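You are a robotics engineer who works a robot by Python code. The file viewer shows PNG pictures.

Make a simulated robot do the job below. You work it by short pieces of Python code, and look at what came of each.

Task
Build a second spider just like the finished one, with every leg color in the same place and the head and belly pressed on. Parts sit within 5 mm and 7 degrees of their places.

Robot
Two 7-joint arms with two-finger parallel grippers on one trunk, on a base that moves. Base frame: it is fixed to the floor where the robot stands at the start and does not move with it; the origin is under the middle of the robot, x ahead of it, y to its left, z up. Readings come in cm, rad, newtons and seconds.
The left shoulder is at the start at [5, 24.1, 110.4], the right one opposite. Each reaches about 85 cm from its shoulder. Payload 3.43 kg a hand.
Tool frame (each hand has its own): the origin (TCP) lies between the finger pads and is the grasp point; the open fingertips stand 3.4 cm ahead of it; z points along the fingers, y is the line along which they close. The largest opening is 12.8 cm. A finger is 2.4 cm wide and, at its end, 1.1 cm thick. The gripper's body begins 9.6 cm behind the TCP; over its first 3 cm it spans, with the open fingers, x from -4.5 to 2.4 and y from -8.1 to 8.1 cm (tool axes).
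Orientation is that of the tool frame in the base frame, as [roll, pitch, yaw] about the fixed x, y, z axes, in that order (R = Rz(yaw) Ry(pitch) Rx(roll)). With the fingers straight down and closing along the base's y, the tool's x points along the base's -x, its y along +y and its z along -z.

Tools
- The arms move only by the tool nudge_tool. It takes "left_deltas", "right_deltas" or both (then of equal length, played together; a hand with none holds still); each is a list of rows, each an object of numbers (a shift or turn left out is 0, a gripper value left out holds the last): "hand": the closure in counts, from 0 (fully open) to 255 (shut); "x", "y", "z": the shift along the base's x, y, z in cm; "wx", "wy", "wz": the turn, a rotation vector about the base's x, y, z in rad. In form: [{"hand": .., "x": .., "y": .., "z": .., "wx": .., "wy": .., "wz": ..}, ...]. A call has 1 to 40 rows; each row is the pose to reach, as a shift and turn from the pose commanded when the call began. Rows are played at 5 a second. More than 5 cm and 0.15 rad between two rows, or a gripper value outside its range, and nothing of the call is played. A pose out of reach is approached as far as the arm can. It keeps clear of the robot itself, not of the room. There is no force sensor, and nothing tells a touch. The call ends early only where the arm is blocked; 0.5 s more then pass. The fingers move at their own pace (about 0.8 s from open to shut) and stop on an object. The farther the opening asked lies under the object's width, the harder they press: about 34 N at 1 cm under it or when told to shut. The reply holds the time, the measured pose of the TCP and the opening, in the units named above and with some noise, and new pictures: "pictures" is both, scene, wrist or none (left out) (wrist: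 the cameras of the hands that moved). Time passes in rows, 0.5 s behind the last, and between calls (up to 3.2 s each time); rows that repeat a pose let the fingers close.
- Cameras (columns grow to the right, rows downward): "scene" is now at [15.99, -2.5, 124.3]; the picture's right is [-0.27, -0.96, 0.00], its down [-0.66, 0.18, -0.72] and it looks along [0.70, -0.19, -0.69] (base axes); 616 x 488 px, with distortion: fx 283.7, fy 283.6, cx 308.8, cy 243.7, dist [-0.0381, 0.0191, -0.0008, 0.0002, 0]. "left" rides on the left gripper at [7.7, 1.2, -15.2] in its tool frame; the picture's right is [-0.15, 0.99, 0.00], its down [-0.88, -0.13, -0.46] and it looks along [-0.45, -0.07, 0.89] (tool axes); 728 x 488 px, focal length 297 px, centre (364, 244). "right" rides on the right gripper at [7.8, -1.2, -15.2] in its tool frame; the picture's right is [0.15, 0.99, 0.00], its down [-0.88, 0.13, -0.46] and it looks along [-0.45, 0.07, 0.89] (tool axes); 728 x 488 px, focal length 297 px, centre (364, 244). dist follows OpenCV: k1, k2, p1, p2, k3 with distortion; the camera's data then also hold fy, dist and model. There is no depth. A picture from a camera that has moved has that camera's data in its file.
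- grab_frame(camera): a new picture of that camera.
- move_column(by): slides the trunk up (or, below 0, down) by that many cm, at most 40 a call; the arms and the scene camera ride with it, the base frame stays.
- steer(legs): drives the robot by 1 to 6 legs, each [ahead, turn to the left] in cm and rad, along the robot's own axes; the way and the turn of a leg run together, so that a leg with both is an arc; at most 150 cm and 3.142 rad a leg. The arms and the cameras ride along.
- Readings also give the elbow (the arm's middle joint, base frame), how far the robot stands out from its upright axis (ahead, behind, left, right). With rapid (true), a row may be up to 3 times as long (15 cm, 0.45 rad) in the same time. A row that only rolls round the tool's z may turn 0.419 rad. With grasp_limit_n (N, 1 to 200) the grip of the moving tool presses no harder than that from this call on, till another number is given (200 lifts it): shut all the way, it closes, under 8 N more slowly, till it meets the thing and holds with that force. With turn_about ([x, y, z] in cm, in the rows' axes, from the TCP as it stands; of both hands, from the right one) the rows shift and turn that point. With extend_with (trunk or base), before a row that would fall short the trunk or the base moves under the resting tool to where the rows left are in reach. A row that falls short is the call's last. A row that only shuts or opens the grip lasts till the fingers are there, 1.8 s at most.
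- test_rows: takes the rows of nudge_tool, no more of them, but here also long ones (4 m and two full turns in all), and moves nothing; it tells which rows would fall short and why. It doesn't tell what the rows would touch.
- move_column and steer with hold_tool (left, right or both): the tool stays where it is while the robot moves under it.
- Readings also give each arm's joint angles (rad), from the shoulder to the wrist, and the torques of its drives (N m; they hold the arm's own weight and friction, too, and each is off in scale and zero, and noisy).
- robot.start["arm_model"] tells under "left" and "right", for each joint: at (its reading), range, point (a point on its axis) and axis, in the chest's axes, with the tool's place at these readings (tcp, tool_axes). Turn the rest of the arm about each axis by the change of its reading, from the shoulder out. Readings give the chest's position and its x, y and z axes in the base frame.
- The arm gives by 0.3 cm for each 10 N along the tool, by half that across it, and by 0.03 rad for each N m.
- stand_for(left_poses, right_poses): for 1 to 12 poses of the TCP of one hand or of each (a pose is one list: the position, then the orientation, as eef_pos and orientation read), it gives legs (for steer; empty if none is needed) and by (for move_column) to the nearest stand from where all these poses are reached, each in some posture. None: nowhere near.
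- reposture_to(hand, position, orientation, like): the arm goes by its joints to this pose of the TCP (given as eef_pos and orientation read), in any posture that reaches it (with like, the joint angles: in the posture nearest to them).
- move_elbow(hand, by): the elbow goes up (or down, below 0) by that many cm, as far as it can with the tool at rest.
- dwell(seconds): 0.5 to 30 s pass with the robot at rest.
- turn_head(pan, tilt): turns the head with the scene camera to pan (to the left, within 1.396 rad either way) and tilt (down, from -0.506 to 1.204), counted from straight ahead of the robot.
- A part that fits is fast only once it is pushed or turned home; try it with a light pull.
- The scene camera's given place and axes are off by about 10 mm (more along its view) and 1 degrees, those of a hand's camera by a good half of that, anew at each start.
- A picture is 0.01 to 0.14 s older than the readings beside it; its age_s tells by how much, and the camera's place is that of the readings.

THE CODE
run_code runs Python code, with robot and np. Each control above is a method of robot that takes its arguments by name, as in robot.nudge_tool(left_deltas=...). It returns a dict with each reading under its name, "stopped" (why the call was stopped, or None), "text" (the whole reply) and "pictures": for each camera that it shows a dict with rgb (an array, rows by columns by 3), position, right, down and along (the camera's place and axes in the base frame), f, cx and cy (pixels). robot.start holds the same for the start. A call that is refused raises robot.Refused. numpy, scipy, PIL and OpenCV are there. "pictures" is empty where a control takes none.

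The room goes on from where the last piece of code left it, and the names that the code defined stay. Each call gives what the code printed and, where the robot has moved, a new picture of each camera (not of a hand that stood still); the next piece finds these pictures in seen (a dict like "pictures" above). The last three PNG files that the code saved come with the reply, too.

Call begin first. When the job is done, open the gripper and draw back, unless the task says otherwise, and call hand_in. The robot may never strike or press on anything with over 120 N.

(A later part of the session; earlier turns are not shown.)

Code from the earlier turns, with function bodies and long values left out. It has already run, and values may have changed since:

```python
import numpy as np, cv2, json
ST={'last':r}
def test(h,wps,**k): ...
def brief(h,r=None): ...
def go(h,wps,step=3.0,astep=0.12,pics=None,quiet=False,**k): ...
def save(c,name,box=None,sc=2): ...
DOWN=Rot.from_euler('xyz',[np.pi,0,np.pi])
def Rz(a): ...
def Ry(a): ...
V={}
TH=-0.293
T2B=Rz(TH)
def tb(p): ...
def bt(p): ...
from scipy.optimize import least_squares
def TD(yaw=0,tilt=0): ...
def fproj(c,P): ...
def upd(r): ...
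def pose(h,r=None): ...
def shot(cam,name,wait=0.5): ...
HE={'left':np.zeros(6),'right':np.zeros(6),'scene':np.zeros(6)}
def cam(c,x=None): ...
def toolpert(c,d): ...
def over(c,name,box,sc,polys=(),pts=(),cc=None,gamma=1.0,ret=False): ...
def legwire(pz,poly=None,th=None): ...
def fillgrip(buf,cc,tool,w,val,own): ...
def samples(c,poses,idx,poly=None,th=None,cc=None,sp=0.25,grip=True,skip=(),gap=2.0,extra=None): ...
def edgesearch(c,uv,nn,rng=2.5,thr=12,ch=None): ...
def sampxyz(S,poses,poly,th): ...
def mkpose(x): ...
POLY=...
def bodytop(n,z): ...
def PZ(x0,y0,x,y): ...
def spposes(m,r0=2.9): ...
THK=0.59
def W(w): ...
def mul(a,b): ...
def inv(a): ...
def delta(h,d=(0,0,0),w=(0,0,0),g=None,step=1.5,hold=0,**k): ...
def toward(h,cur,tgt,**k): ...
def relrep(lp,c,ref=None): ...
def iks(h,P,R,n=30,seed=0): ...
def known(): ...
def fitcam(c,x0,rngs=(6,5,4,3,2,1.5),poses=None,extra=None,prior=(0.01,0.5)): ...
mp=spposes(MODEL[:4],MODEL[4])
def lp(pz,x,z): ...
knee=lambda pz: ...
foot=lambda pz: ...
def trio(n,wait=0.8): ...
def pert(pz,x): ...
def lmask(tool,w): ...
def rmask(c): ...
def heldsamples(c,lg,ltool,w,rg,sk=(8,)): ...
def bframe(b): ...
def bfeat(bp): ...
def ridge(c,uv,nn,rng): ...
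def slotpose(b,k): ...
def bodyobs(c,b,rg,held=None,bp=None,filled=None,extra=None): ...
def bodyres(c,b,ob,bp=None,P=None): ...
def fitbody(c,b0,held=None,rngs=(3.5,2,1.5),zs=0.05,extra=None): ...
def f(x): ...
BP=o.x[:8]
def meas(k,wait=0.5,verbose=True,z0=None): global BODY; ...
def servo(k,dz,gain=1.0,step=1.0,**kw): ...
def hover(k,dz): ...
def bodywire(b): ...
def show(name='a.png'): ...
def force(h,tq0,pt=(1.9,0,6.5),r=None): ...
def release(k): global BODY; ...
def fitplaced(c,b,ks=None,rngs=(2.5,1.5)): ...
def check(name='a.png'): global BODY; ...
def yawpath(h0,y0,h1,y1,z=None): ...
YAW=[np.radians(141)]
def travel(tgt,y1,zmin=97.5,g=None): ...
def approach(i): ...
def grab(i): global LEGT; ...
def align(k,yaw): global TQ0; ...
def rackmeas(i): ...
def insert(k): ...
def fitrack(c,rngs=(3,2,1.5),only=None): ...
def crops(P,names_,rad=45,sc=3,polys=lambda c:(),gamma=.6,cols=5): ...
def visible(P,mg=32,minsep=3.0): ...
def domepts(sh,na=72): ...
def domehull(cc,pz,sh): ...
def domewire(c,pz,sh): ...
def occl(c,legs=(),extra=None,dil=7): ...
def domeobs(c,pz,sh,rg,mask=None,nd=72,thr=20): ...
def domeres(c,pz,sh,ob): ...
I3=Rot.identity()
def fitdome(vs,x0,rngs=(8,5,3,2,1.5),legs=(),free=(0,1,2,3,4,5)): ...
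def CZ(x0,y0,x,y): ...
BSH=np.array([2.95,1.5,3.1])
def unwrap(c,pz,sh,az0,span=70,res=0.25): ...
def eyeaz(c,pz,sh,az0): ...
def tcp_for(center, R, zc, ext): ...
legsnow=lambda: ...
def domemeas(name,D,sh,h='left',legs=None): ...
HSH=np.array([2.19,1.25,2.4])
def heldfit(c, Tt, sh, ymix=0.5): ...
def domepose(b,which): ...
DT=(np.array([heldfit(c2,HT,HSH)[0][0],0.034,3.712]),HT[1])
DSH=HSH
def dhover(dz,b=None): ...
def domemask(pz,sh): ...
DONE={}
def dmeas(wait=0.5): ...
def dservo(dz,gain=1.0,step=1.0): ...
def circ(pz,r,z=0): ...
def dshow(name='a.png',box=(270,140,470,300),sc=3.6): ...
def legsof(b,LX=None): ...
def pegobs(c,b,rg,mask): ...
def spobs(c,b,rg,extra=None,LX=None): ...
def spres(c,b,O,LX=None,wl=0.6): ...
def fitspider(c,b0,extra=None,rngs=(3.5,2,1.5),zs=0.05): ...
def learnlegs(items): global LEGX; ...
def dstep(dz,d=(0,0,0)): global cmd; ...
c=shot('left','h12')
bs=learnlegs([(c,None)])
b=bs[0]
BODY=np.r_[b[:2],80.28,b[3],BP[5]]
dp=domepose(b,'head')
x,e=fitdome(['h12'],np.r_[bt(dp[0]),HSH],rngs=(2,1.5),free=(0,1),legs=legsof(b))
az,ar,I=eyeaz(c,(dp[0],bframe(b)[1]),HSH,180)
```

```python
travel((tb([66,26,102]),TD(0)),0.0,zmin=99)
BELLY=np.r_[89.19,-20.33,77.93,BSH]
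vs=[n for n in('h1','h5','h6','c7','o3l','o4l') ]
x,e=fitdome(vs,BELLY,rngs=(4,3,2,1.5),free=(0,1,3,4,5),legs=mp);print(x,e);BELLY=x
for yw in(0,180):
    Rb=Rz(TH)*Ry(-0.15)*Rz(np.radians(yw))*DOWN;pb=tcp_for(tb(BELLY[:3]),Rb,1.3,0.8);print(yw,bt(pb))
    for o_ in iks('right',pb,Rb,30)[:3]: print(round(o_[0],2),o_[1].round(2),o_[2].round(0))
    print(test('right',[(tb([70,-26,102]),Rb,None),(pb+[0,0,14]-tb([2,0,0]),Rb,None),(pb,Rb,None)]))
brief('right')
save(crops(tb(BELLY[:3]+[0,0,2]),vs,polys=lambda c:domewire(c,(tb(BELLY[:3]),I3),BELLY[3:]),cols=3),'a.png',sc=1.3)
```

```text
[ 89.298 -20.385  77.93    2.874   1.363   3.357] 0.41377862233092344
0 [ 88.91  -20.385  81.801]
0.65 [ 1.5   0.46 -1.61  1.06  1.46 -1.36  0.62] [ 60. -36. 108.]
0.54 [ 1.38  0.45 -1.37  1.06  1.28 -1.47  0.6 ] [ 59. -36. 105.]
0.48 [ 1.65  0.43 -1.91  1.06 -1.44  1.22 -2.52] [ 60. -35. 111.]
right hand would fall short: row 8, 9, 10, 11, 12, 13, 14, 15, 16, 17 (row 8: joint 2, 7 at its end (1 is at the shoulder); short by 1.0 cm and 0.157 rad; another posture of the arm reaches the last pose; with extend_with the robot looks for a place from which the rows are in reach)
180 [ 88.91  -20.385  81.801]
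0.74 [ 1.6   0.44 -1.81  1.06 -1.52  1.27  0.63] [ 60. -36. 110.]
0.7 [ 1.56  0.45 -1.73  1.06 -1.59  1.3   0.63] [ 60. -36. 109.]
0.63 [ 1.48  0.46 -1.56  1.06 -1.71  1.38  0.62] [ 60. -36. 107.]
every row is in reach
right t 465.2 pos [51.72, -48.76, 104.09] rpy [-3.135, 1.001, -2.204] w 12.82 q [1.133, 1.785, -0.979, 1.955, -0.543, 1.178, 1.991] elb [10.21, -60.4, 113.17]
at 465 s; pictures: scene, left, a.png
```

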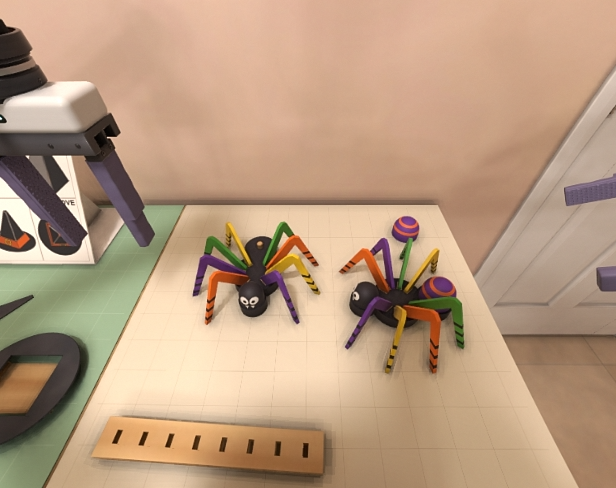

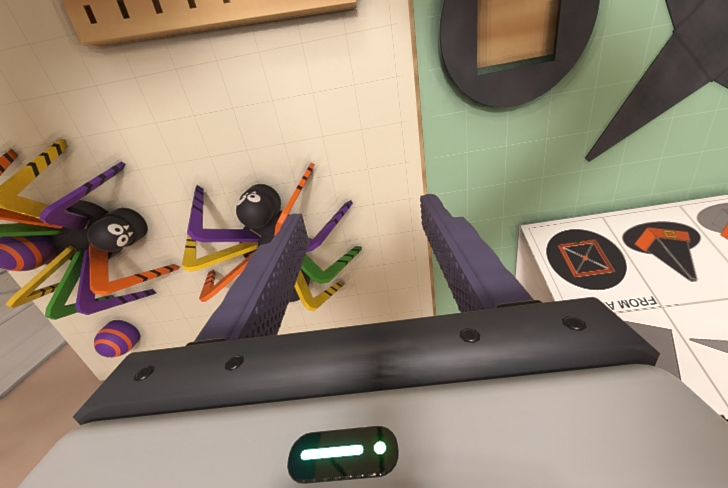

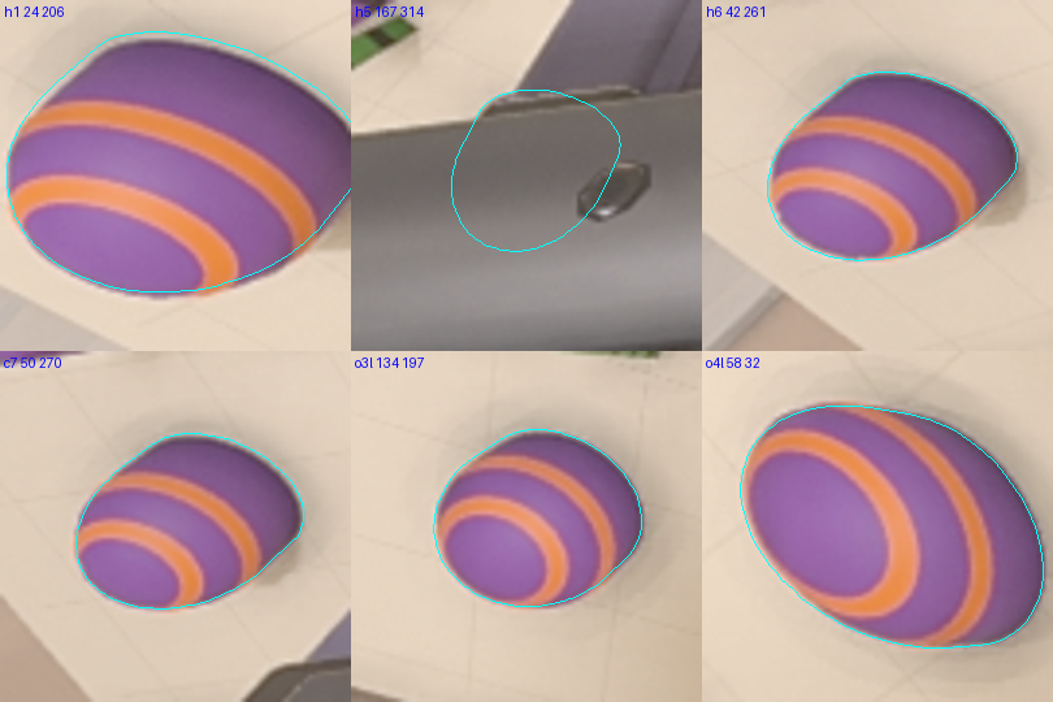

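```python
shot('right','q0')
Rb=Rz(TH)*Ry(-0.2)*Rz(np.pi)*DOWN
go('right',[(tb([68,-24,101]),TD(np.radians(110),-0.45),None)]);shot('right','q1')
go('right',[(tb([66,-16,98]),TD(np.radians(150),0),None)]);shot('right','q2')
go('right',[(tb([72,-18,99]),TD(np.radians(200),0.0),None)]);shot('right','q3')
go('right',[(tb([84,-20.4,97]),Rb,None)]);shot('right','q4')
qs=['q0','q1','q2','q3','q4']
known=lambda:mp+legsof(BODY)
for n in qs:
    c=V[n];print(n,c['raw'][0]-c['fk'][0],c['ct'][0]-c['fk'][0])
ims=[over(n,'',(0,0,728,340),1,sum([legwire(p) for p in known()],[])+domewire(V[n],(tb(BELLY[:3]),I3),BELLY[3:]),ret=True) for n in qs[1:]]
save(np.vstack([np.hstack(ims[:2]),np.hstack(ims[2:])]),'a.png',sc=1)
```

```text
right t 467.7 pos [58.17, -42.62, 101.02] rpy [3.137, 0.449, -1.519] w 12.82 q [1.398, 0.967, -0.93, 1.693, -1.168, 1.888, 2.091] elb [33.81, -61.24, 107.64]
   err [ 0.025  0.027 -0.017] [-0.001  0.003 -0.001]
right t 470.0 pos [58.56, -34.35, 97.92] rpy [3.139, -0.002, -0.81] w 12.82 q [1.738, 0.726, -1.396, 1.946, -1.346, 1.791, 1.775] elb [40.43, -57.01, 114.57]
   err [ 0.07   0.057 -0.184] [-0.003  0.001  0.008]
right t 472.5 pos [63.83, -38.03, 99.14] rpy [-3.138, 0.005, 0.062] w 12.82 q [1.792, 0.686, -1.454, 1.686, -1.361, 1.805, 0.686] elb [41.35, -56.26, 115.57]
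   err [ 0.042 -0.033  0.213] [0.003 0.005 0.004]
right t 474.5 pos [74.44, -43.73, 97.1] rpy [3.139, -0.203, -0.295] w 12.82 q [1.74, 0.609, -1.499, 1.395, -1.607, 1.621, 0.787] elb [43.41, -55.0, 114.43]
   err [-0.178  0.103  0.112] [-0.002 -0.    -0.   ]
q0 [0.135 0.125 0.118] [0.039 0.259 0.08 ]
q1 [-0.024 -0.01   0.114] [-0.026  0.256 -0.004]
q2 [-0.072 -0.003  0.145] [-0.126  0.134  0.076]
q3 [ 0.098  0.028 -0.098] [ 0.122  0.094 -0.052]
q4 [ 0.08  -0.05  -0.051] [ 0.011  0.1   -0.135]
at 475 s; pictures: scene, right, a.png
```

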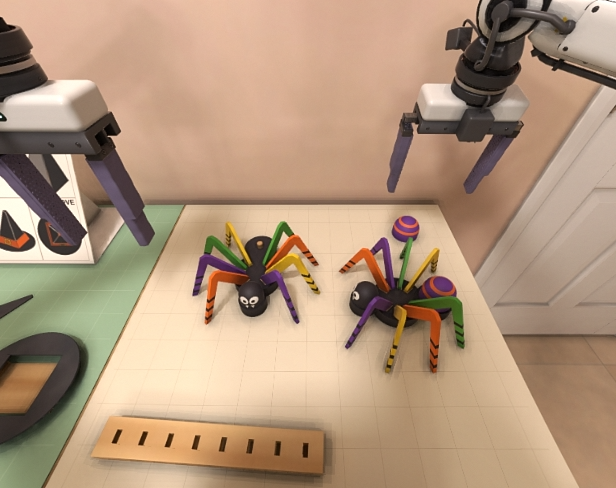

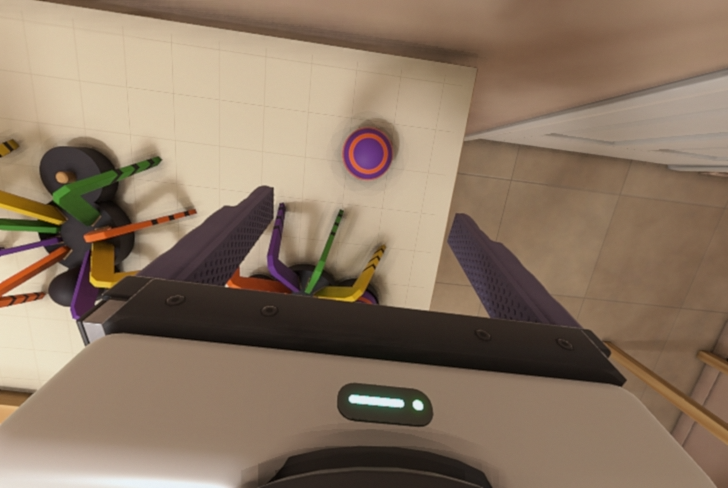

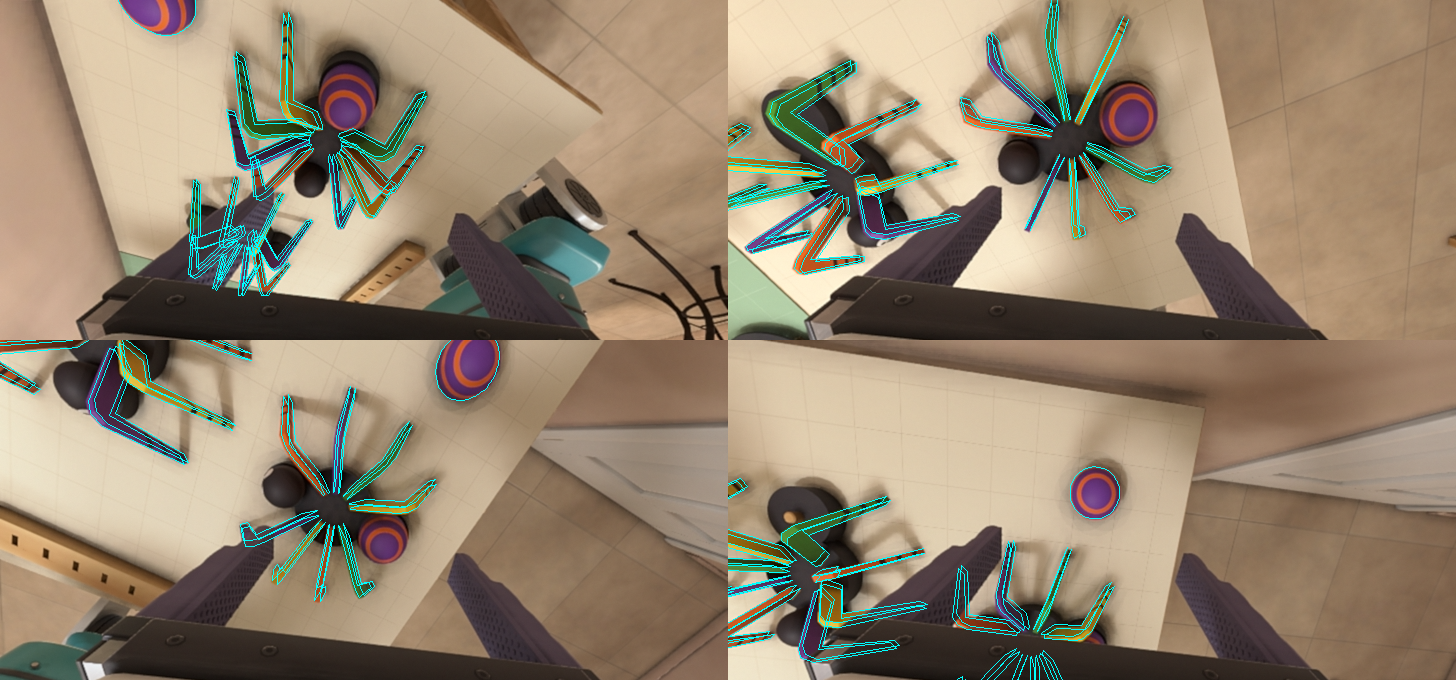

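```python
x=HE['right'].copy();K_=known();dv=np.zeros((5,6))
for rg in(3,2,1.5):
    D=[]
    for n,d in zip(qs,dv):
        c=toolpert(V[n],d);S=samples(c,K_,range(16),cc=cam(c,x),skip=(8,0),gap=1.5);e,ok=edgesearch(V[n],S[:,6:8],S[:,8:10],rng=rg);D.append((sampxyz(S[ok],K_,POLY,THK),e[ok],S[ok][:,8:10]))
    def f(y):
        d=y[6:].reshape(5,6)
        return np.concatenate([((fproj(cam(toolpert(V[n],d_),y[:6]),P)-e)*nn).sum(1)/0.6 for n,d_,(P,e,nn) in zip(qs,d,D)]+[(d/[.05,.05,.05,.001,.001,.001]).ravel()*3])
    o=least_squares(f,np.r_[x,dv.ravel()],loss='soft_l1',x_scale='jac');x=o.x[:6];dv=o.x[6:].reshape(5,6)
print(x,np.median(abs(o.fun))*.6);print(dv[:,:3]);HE['right']=x
c=V['q4'];p,R=c['tool'];fp=[p+R.apply([[1.2,sg*6.41,-6],[1.2,sg*6.41,3.4],[-1.2,sg*6.41,3.4],[-1.2,sg*6.41,-6]]) for sg in(-1,1)]
save(np.hstack([over(c,'',(190,170,300,280),5,fp,gamma=.6,ret=True),over(c,'',(430,190,540,300),5,fp,gamma=.6,ret=True)]),'b.png',sc=1)
pb=tcp_for(tb(BELLY[:3]),Rb,1.3,0.75)
go('right',[(pb+[0,0,11]-tb([1,0,0]),Rb,W(8.2)),(pb+[0,0,6.5],Rb,None,1.5)])
c,x,t=domemeas('q5',BELLY,BELLY[3:],'right',legs=mp)
over(c,'a.png',(260,110,480,310),4,domewire(c,(tb(x[:3]),I3),x[3:]),gamma=.7)
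```

```text
[ 0.004  0.008 -0.004 -0.143  0.606 -1.412] 0.3290199166209656
[[ 0.037 -0.095  0.029]
 [ 0.164 -0.009  0.075]
 [-0.004 -0.098 -0.019]
 [ 0.013 -0.12  -0.003]
 [-0.009 -0.005 -0.044]]
right t 476.6 pos [79.2, -45.24, 88.13] rpy [3.141, -0.205, -0.295] w 8.21 q [1.588, 0.508, -1.548, 1.164, -1.695, 1.443, 0.667] elb [45.89, -52.65, 110.29]
   err [ 0.053 -0.154 -0.126] [-0.001 -0.005 -0.001]
q5 [ 89.285 -20.485] fit 0.29 69 base in tool [-1.635 -0.035 10.144] tq [20.98, 0.42, 6.8, 0.51, -0.01, -0.18, -0.03]
at 477 s; pictures: scene, right, b.png, a.png
```

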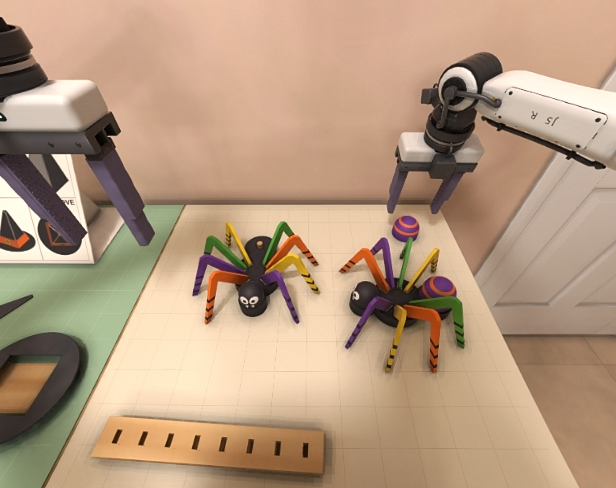

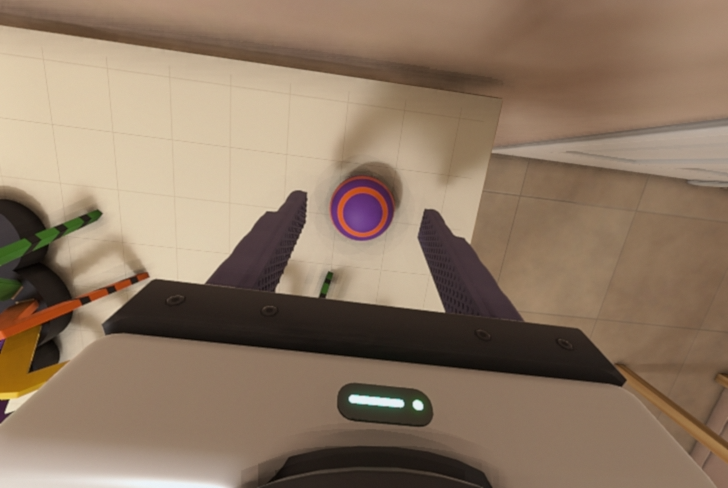

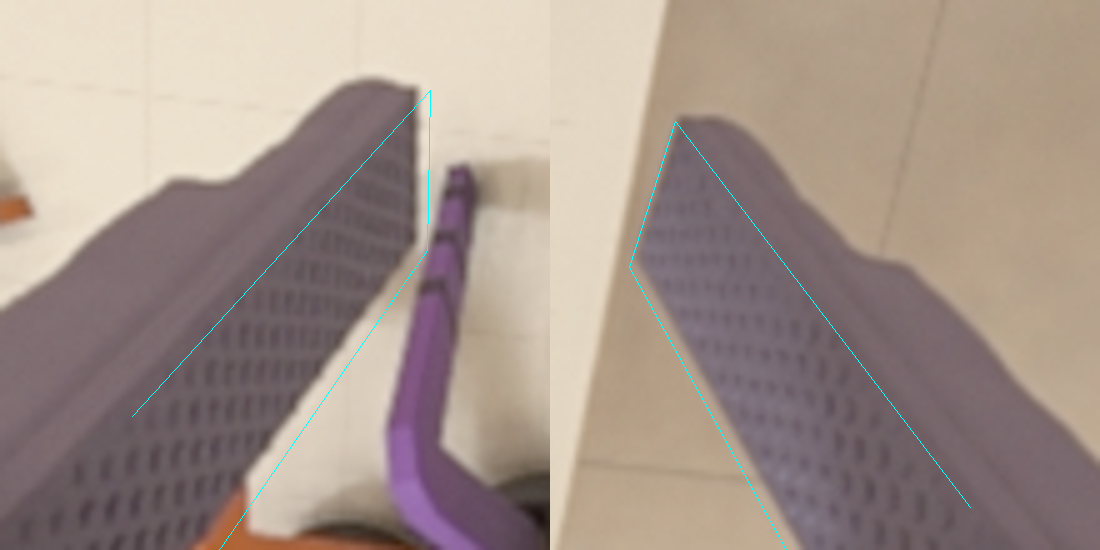

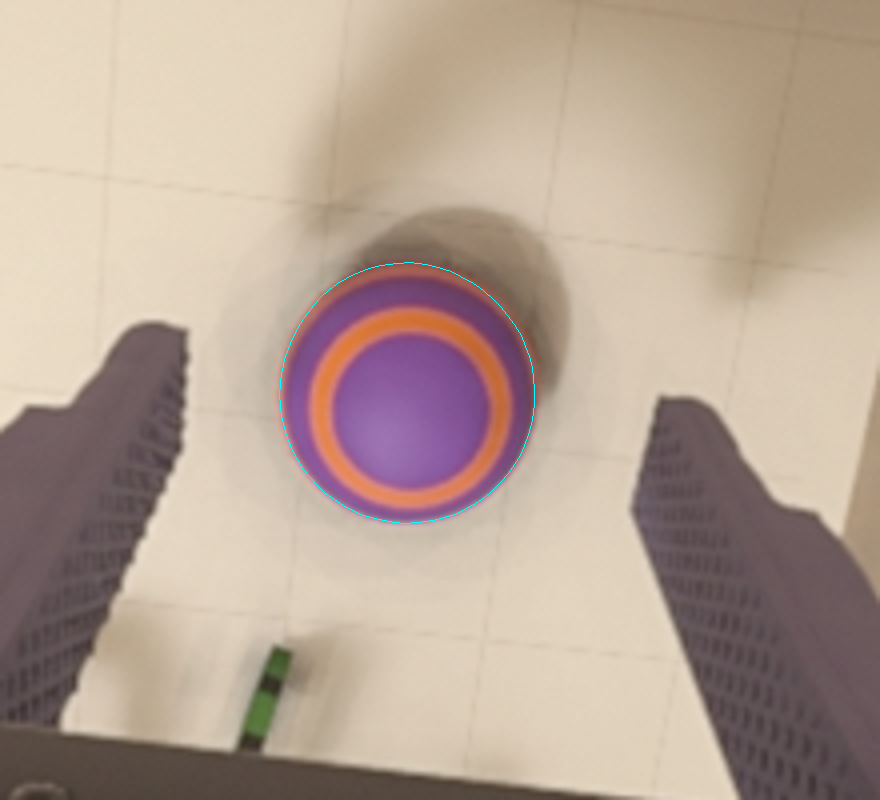

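```python
for j,dz in enumerate((3.5,1.3,0.05)):
    toward('right',c['tool'],(tcp_for(tb(x[:3]),Rb,1.3,0.75)+[0,0,dz],Rb),step=0.7)
    c,x,t=domemeas('q6%d'%j,x,BELLY[3:],'right',legs=mp);assert abs(t[0][1])<0.5
BT=t;ZG=c['tool'][0][2]
delta('right',g=255,hold=3);print('w',ST['last']['right_gripper_width'],ST['last']['right_joint torques'])
c1=shot('right','q7');delta('right',(0,0,2),step=0.5);c2=shot('right','q8');print('w',ST['last']['right_gripper_width'])
ims=[over(c_,'',(290,170,440,320),3.2,domewire(c_,mul(c_['tool'],BT),BELLY[3:]),gamma=.7,ret=True) for c_ in(c,c1,c2)]
save(np.hstack(ims),'a.png',sc=1)
```

```text
q60 [ 89.321 -20.395] fit 0.32 69 base in tool [-1.013  0.044  7.385] tq [21.1, 0.61, 6.88, 0.73, -0.01, -0.18, -0.06]
q61 [ 89.277 -20.37 ] fit 0.43 66 base in tool [-0.515  0.003  5.205] tq [21.26, 0.32, 6.87, 0.57, -0.05, -0.19, -0.01]
q62 [ 89.256 -20.365] fit 0.42 68 base in tool [-0.292 -0.011  3.923] tq [20.63, 0.69, 6.86, 0.43, -0.04, -0.18, -0.04]
w 5.54 [20.74, 0.52, 6.63, 0.68, -0.08, -0.2, -0.01]
w 5.54
at 486 s; pictures: scene, right, a.png
```

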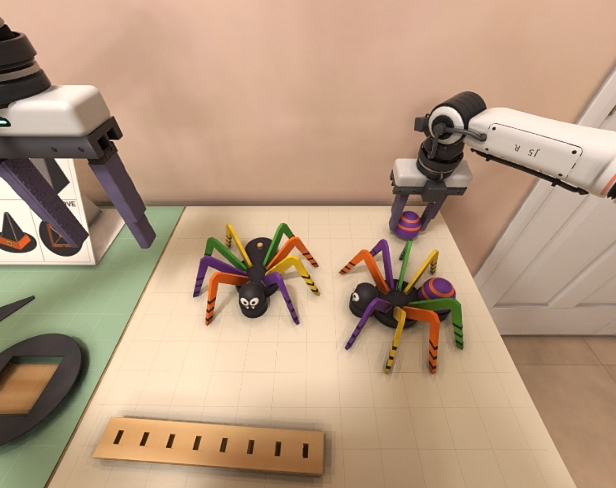

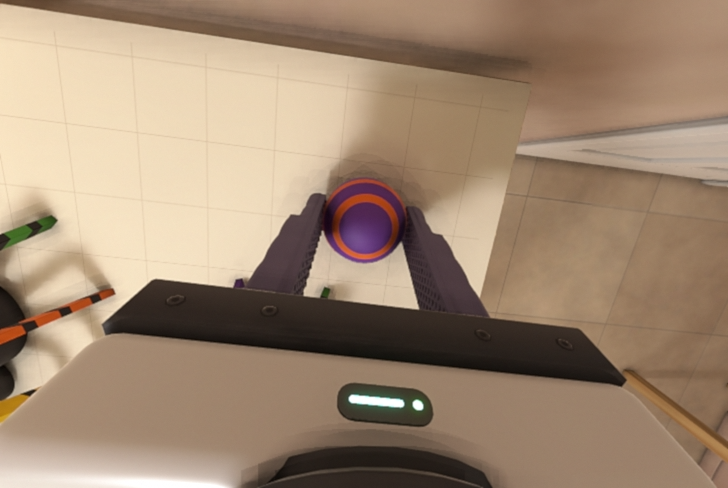

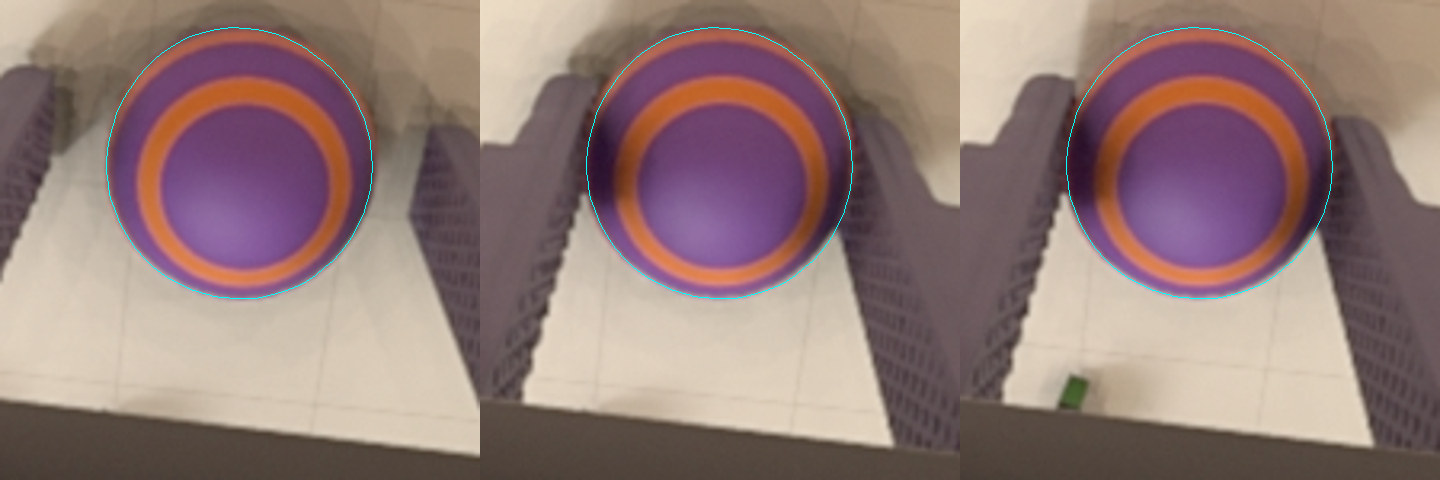

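```python
cur=pose('right');pd=tcp_for(tb([57,2.5,77.93]),Rb,1.3,0.75);pd[2]=ZG
Rd=Rz(0.0)*Rb
wp=[(np.r_[cur[0][:2],97]-tb([1.5,0,0]),Rb,None,2.5),(np.r_[pd[:2],97],Rd,None)]
t=test('right',wp+[(pd,Rd,None)]);print(t)
if t.startswith('every'):
    go('right',wp);go('right',[(pd+[0,0,2.0],Rd,None)],step=2);c=shot('right','q9');print(bt(c['tool'][0]),ZG);TQR=np.array(ST['last']['right_joint torques'])
    over(c,'a.png',(290,170,440,320),3.2,domewire(c,mul(c['tool'],BT),BELLY[3:]),gamma=.7)
```

```text
every row is in reach
right t 490.0 pos [54.88, -13.77, 97.03] rpy [3.141, -0.198, -0.296] w 5.54 q [1.845, 0.127, -1.428, 2.033, -1.433, 1.674, 1.922] elb [50.67, -42.74, 118.46]
   err [0.058 0.121 0.178] [ 0.     0.003 -0.001]
right t 491.7 pos [55.02, -13.87, 83.48] rpy [-3.142, -0.196, -0.293] w 5.54 q [1.648, 0.108, -1.731, 2.094, -1.761, 1.482, 2.007] elb [52.0, -41.94, 111.71]
   err [ 0.178 -0.049 -0.283] [0.001 0.003 0.001]
[56.612  2.493 83.552] 81.83122508792768
at 492 s; pictures: scene, right, a.png
```

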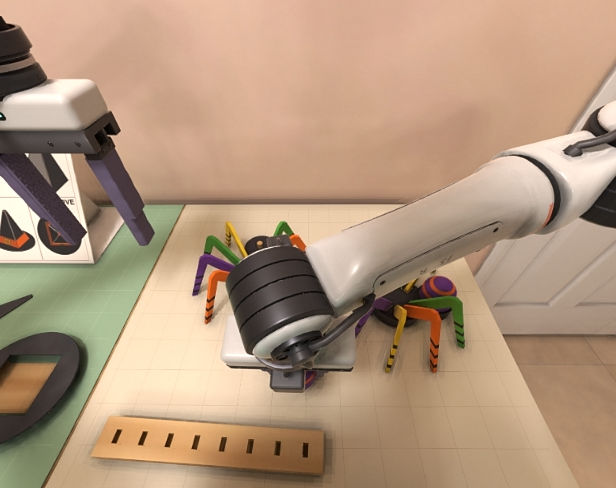

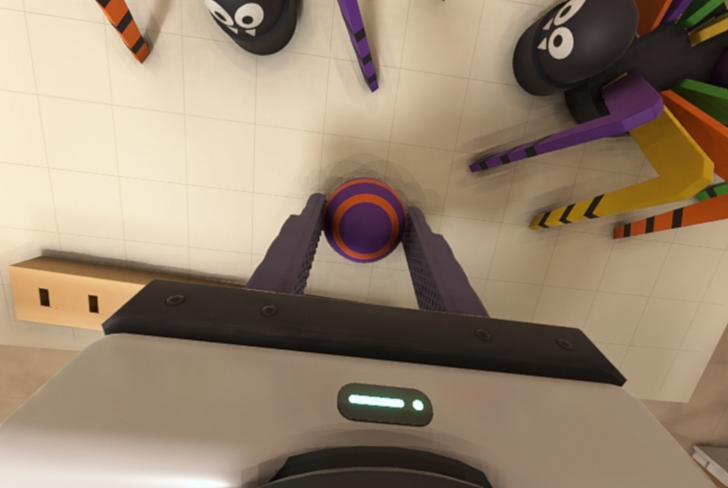

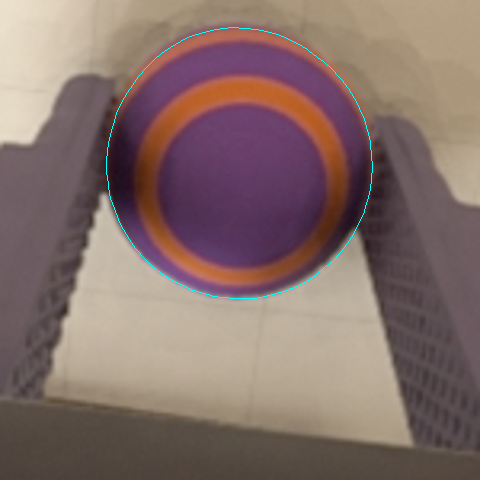

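```python
delta('right',(0,0,-1.3),step=0.4);upd(robot.dwell(seconds=.5));TQR=np.array(ST['last']['right_joint torques']);print(pose('right')[0][2]-ZG)
for j in range(7):
    delta('right',(0,0,-0.15),step=0.2);F=force('right',TQR,pt=(0,0,3.9));print(round(pose('right')[0][2]-ZG,2),F)
    if F[2]>1.8: break
if F[2]>1.8:
    delta('right',g=W(7.5),hold=2);delta('right',(0,0,6),step=1.0);c=shot('right','q10')
    go('right',[(pose('right')[0]+[0,0,10],Rd,None),(tb([60,-26,102]),TD(np.radians(130),-0.3),W(12.8))])
```

```text
0.6827654395926999
0.52 [ 0.  -0.2  0.3]
0.39 [ 0.1 -0.2 -0.1]
0.21 [-0.  -0.3  0. ]
0.15 [ 0.2 -0.1 -0.8]
0.14 [-0.5 -0.7  6. ]
right t 502.7 pos [49.58, -41.94, 102.32] rpy [3.137, 0.306, -1.171] w 12.81 q [1.751, 1.145, -1.276, 1.965, -0.995, 1.887, 1.874] elb [28.28, -62.45, 112.9]
   err [-0.263  0.136  0.297] [ 0.003  0.005 -0.004]
at 503 s; pictures: scene, right
```

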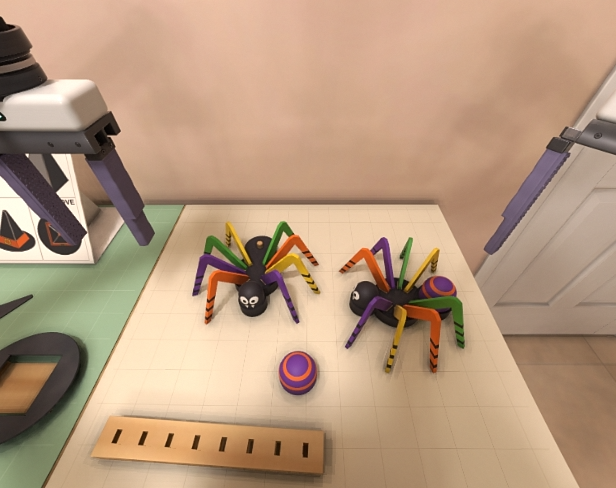

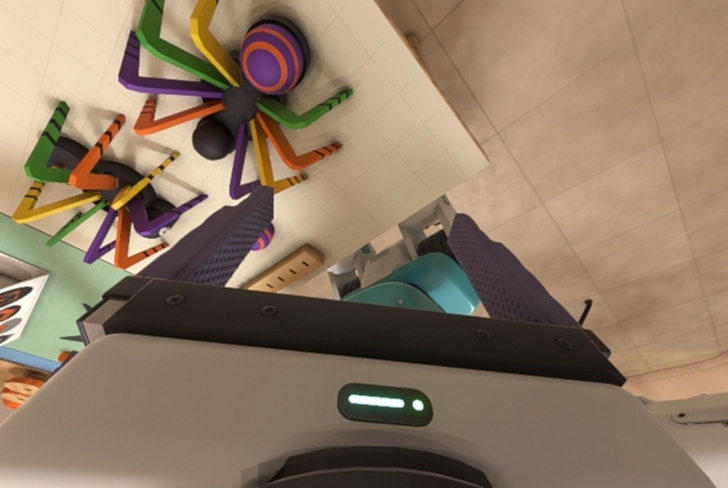

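```python
BSH=np.array([2.83,1.4,3.25]);legsnow=lambda:legsof(BODY)+mp
Rg=TD(0);travel((tb([57,2.5,97]),Rg),0.0,zmin=97,g=W(7.4))
c=shot('left','e0');go('left',[(tb([57,2.5,88.5]),Rg,None)],step=2,quiet=True);c=shot('left','e1')
x,e=fitdome(['e0','e1'],np.r_[57,2.5,77.93,BSH],rngs=(6,4,2.5,1.5),free=(0,1),legs=legsnow());print(x,e)
for j,dz in enumerate((3.5,1.2,0.0)):
    toward('left',c['tool'],(tb(x[:3])+[0,0,3.72+dz],Rg),step=0.7)
    c,x,t=domemeas('e2%d'%j,x,BSH);assert abs(t[0][1])<0.45
xs_,e=fitdome(['e0','e1','e20','e21','e22'],np.r_[x[:3],BSH],rngs=(2,1.5),free=(0,1,3,4,5),legs=legsnow());print(xs_,e)
print(heldfit(c,t,BSH));brief('left')
over(c,'a.png',(280,150,460,300),5,domewire(c,(tb(x[:3]),I3),BSH),gamma=.7)
```

```text
[57.05   2.409 77.93   2.83   1.4    3.25 ] 0.6161753660767317
e20 [56.916  2.358] fit 0.56 69 base in tool [ 0.025 -0.106  7.185] tq [8.22, -0.39, 5.37, -0.74, -0.12, -0.05, 0.06]
e21 [56.903  2.351] fit 0.46 66 base in tool [ 0.021 -0.038  4.895] tq [8.35, 0.53, 5.28, -0.28, -0.14, -0.06, 0.08]
e22 [56.938  2.478] fit 0.5 59 base in tool [-0.067 -0.051  3.732] tq [8.39, 0.25, 5.35, -0.23, -0.12, -0.01, 0.07]
[57.019  2.404 77.93   2.923  1.29   3.238] 0.28098406291285016
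(array([-0.033,  0.02 ,  3.732]), np.float64(0.07324260923934389), np.int64(35))
left t 512.2 pos [55.32, -14.03, 81.66] rpy [-3.138, 0.005, 2.854] w 7.42 q [1.637, 0.305, -1.794, 2.093, 1.52, -1.36, 1.785] elb [67.73, 12.59, 111.28]
at 512 s; pictures: scene, left, a.png
```

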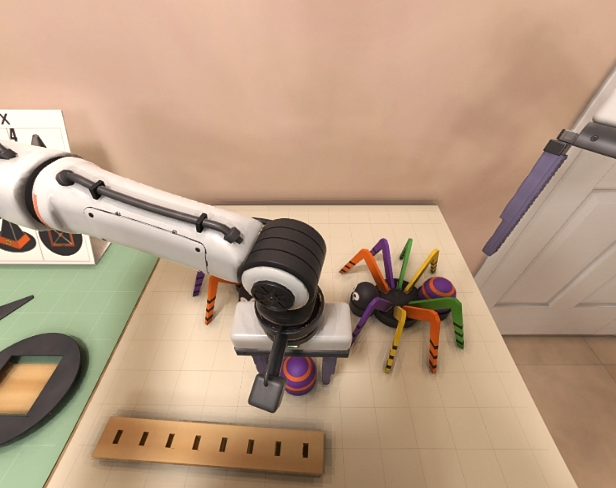

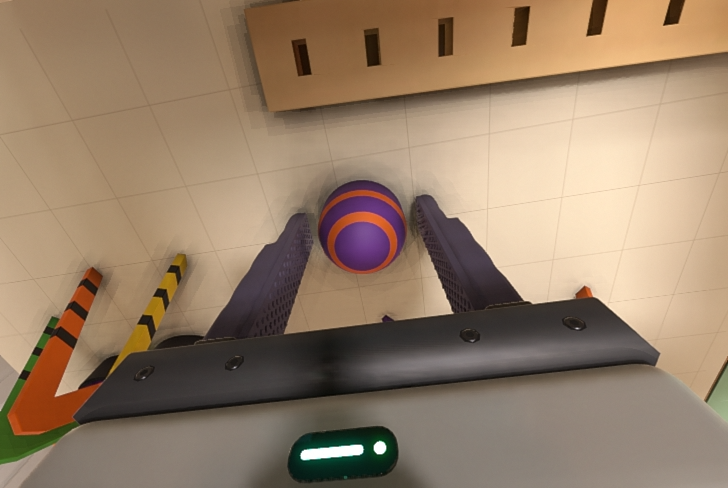

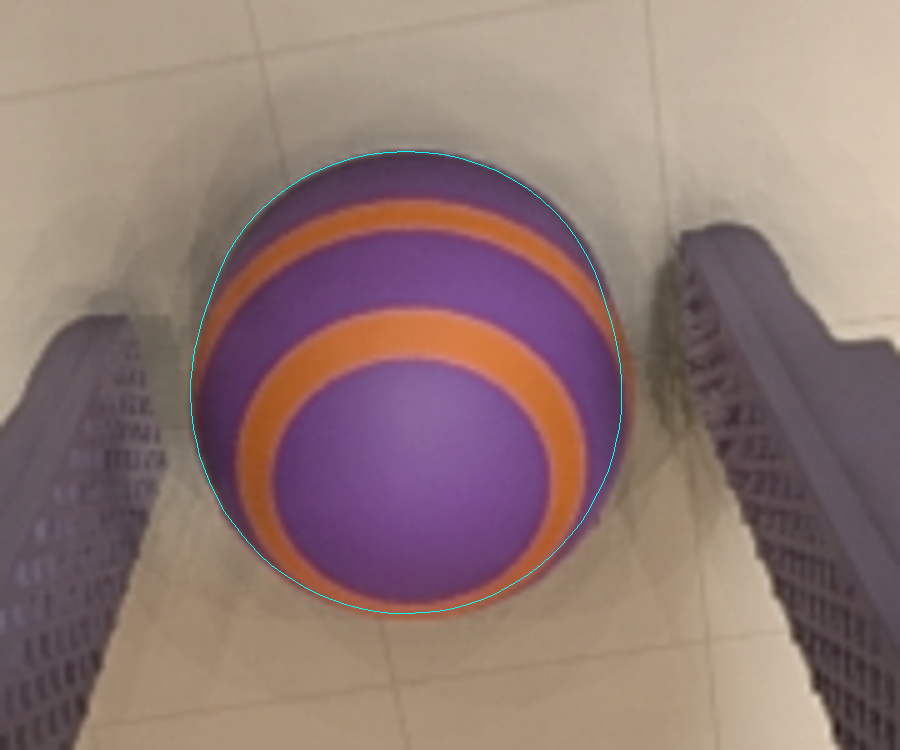

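```python
BSH=np.array([2.91,1.3,3.25]);x,e=fitdome(['e22'],np.r_[x[:3],BSH],rngs=(2.5,1.5),free=(0,1));t=mul(inv(c['tool']),(tb(x[:3]),T2B));print(t[0],e)
delta('left',g=255,hold=3);print('w',ST['last']['left_gripper_width'])
c1=shot('left','e3');delta('left',(0,0,2),step=0.5);delta('left',(0,0,12),step=2.5);c2=shot('left','e4');print('w',ST['last']['left_gripper_width'])
for c_ in(c,c1,c2): print(heldfit(c_,t,BSH))
DT=(np.array([heldfit(c2,t,BSH)[0][0],0.04,t[0][2]]),t[1]*Rz(np.pi/2));DSH=BSH;WH='belly'
print(DT[0],np.degrees((dhover(0)[1]*TD(0).inv()).as_rotvec()))
ims=[over(c_,'',(290,160,440,310),3.2,domewire(c_,mul(c_['tool'],DT),BSH),gamma=.7,ret=True) for c_ in(c,c1,c2)]
save(np.hstack(ims),'a.png',sc=1)
```

```text
[-0.16  -0.004  3.733] 0.22019405999182595
w 5.55
w 5.55
(array([-0.122,  0.006,  3.733]), np.float64(0.06202596572705943), np.int64(35))
(array([-0.118,  0.048,  3.733]), np.float64(0.05727140737508307), np.int64(35))
(array([-0.127,  0.048,  3.733]), np.float64(0.06136219454344882), np.int64(35))
[-0.127  0.04   3.733] [ -0.308   0.11  -87.944]
at 517 s; pictures: scene, left, a.png
```

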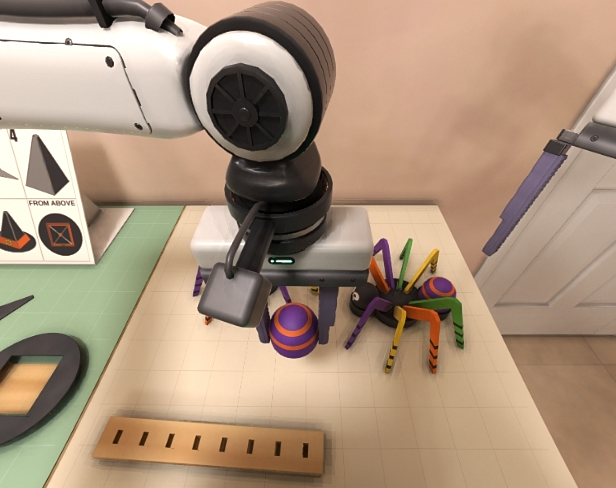

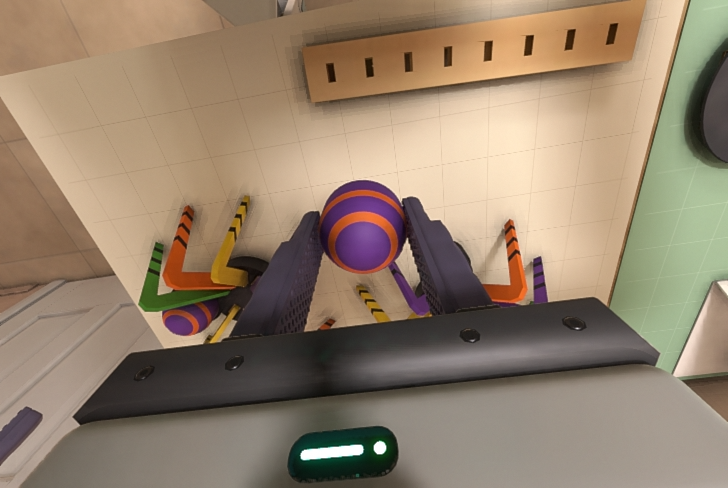

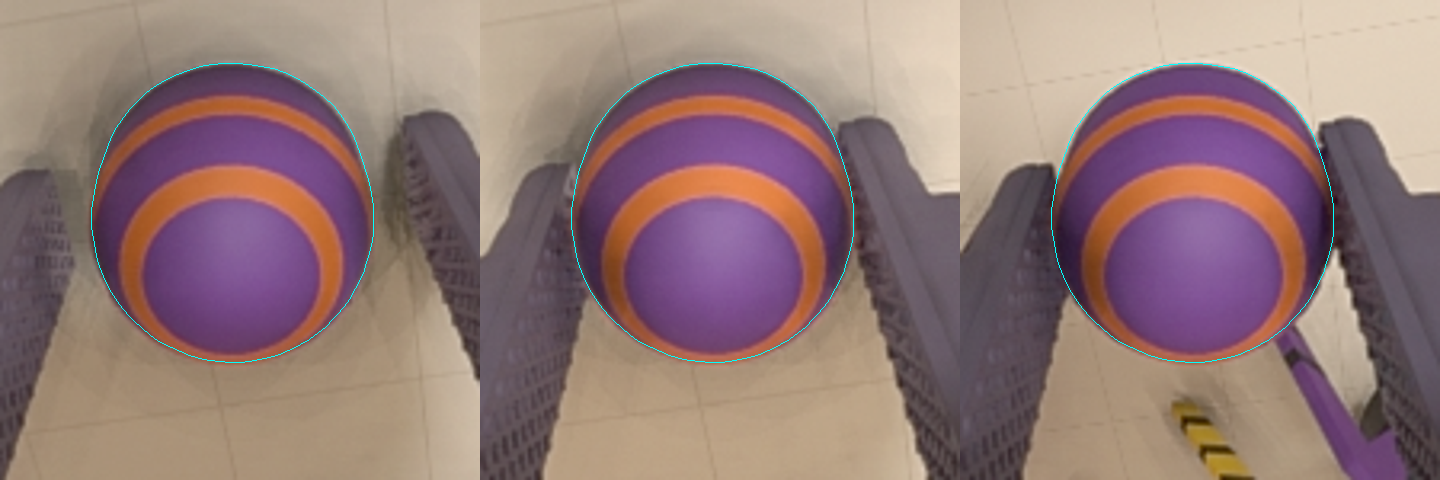

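```python
for n in('e21','e22','e4'):
    c_=V[n];base=(tb(x[:3]),T2B) if n!='e4' else mul(c_['tool'],DT)
    e_,nn=domeobs(c_,base,BSH,2,occl(c_,(),dil=3),nd=180);k_=nn[:,1]<-0.42;ob=(e_[k_],nn[k_])
    a=np.linspace(0,2*np.pi,240)
    def f(y):
        P=base[0]+np.c_[y[0]+y[2]*np.cos(a),y[1]+y[2]*np.sin(a),0*a];uv=fproj(cam(c_),P);return ((uv@ob[1].T).max(0)-(ob[0]*ob[1]).sum(1))/.3
    o=least_squares(f,[0,0,2.9],loss='soft_l1');print(n,k_.sum(),o.x,np.median(abs(o.fun))*.3,c_['tool'][1].inv().apply(base[0]+[o.x[0],o.x[1],0]-c_['tool'][0]))
DT=(np.array([-0.10,0.04,3.733]),DT[1])
travel(dhover(12),np.radians(-88),zmin=96);brief('left')
dmeas();items=[(ST['m'][0],domemask(ST['m'][3],DSH))]
dservo(9.5,step=1.5);items.append((ST['m'][0],domemask(ST['m'][3],DSH)))
bs=learnlegs(items+[(V['h12'],None),(V['e0'],None)]);dmeas();dshow()
```

```text
e21 65 [-0.132 -0.086  2.872] 0.044091694648614066 [-0.005  0.016  4.896]
e22 65 [-0.058  0.031  2.871] 0.04985606508776641 [-0.095  0.009  3.732]
e4 62 [-0.031  0.025  2.862] 0.048229888381431614 [-0.09   0.055  3.732]
left t 520.2 pos [82.08, -12.11, 96.1] rpy [-3.137, 0.001, 1.312] w 5.55 q [1.724, 0.325, -1.501, 1.131, 1.66, -1.742, -0.721] elb [67.22, 13.25, 114.61]
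body [75.432 11.401 80.269] 1.78 fit 0.22 512 | dome-peg [-0.069  0.354 12.168] deg [0.1  0.   0.12] tq [12.06, 0.36, 5.16, -0.88, -0.18, -0.06, 0.09] w 5.55
body [75.406 11.379 80.269] 1.78 fit 0.22 629 | dome-peg [-0.049 -0.143  9.478] deg [0.1  0.07 0.11] tq [11.82, 0.28, 5.31, -0.52, -0.17, -0.05, 0.07] w 5.55
[[ 0.   -0.01  0.   -0.07 -0.05 -0.48]
 [ 0.   -0.01 -0.    0.24  0.11 -0.71]
 [-0.02  0.02  0.03  0.35  0.04  0.29]
 [-0.01  0.   -0.01  0.26 -0.1   0.28]
 [-0.03 -0.01 -0.    0.18  0.05  0.73]
 [-0.   -0.04  0.    0.32  0.24  1.53]
 [ 0.02  0.03 -0.    0.1   0.13  1.02]
 [-0.    0.01  0.01  0.06 -0.09 -0.83]]
[[75.42  11.415 80.277  1.926]
 [75.39  11.39  80.276  1.896]
 [75.36  11.462 80.264  1.918]
 [75.418 11.581 80.305  2.096]] 0.13426675952100625
body [75.412 11.398 80.272] 1.96 fit 0.11 640 | dome-peg [-0.033 -0.161  9.474] deg [ 0.09  0.08 -0.01] tq [11.98, -0.13, 5.26, -0.66, -0.16, -0.04, 0.06] w 5.55
at 522 s; pictures: scene, left, a.png
```

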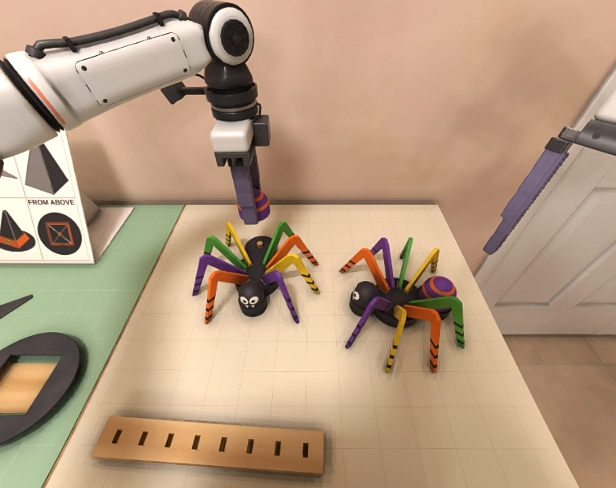

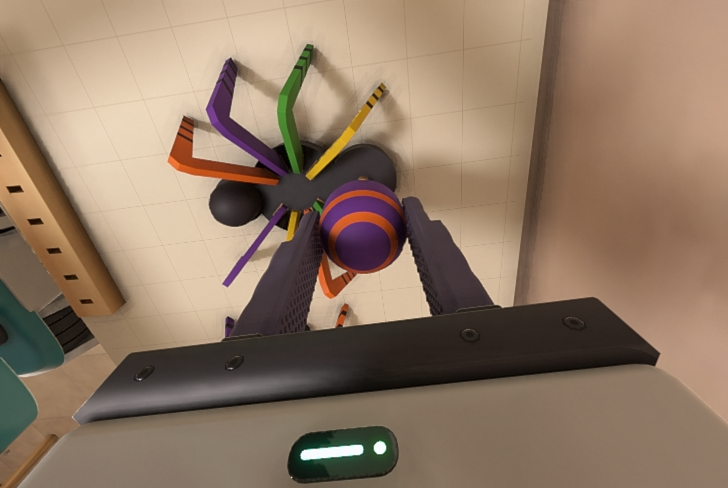

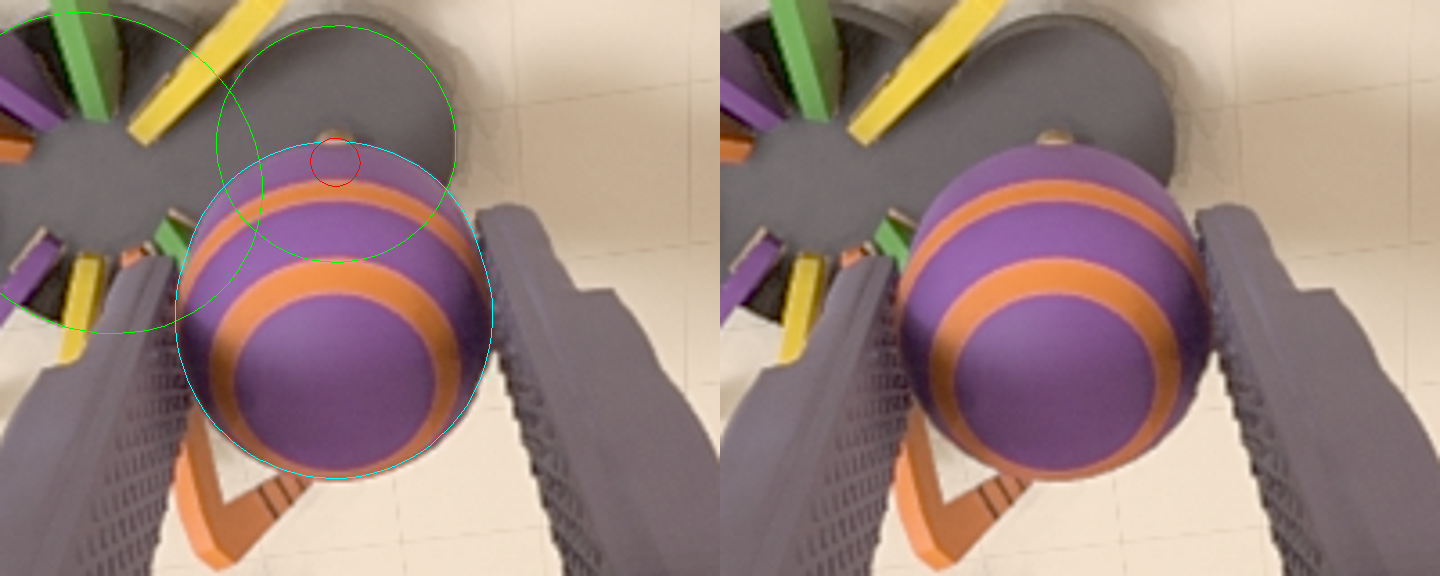

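```python
b=ST['m'][1];BODY=np.r_[b[:2],80.28,b[3],BP[5]]
dservo(6.0,step=1.2);dservo(3.5,gain=.8);dservo(2.3,gain=.8);tq=[ST['last']['left_joint torques']]
for dz in(1.7,1.55,1.5,1.5,1.5,1.5):
    dservo(dz,gain=.65);tq.append(ST['last']['left_joint torques']);rel=ST['m'][4]
    if abs(rel[0][:2]).max()<0.05 and rel[0][2]<1.7: break
TQ0=np.mean(tq,0);dshow()
```

```text
body [75.4   11.497 80.301] 1.89 fit 0.13 801 | dome-peg [ 0.167 -0.18   6.03 ] deg [ 0.1   0.02 -0.02] tq [12.1, 0.12, 5.55, -0.61, -0.17, -0.06, 0.06] w 5.55
body [75.408 11.464 80.304] 1.9 fit 0.15 877 | dome-peg [-0.018 -0.203  3.483] deg [-0.47  0.   -0.05] tq [12.12, 0.02, 5.46, -0.51, -0.17, -0.08, 0.06] w 5.55
body [75.414 11.48  80.286] 1.9 fit 0.15 863 | dome-peg [-0.127  0.084  2.113] deg [ 0.12  0.   -0.04] tq [11.89, -0.27, 5.48, -0.12, -0.14, -0.06, 0.05] w 5.55
body [75.411 11.523 80.264] 1.93 fit 0.16 878 | dome-peg [-0.029  0.074  1.749] deg [ 0.15 -0.01 -0.07] tq [11.84, 0.35, 5.45, -0.31, -0.17, -0.06, 0.05] w 5.55
body [75.435 11.54  80.302] 1.94 fit 0.16 881 | dome-peg [0.073 0.066 1.581] deg [ 0.11 -0.07 -0.07] tq [11.97, 0.25, 5.47, -0.31, -0.18, -0.07, 0.08] w 5.55
body [75.423 11.532 80.259] 1.98 fit 0.16 885 | dome-peg [-0.029 -0.023  1.549] deg [ 0.12  0.02 -0.05] tq [11.82, -0.42, 5.53, -0.22, -0.19, -0.02, 0.06] w 5.55
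at 530 s; pictures: scene, left, a.png
```

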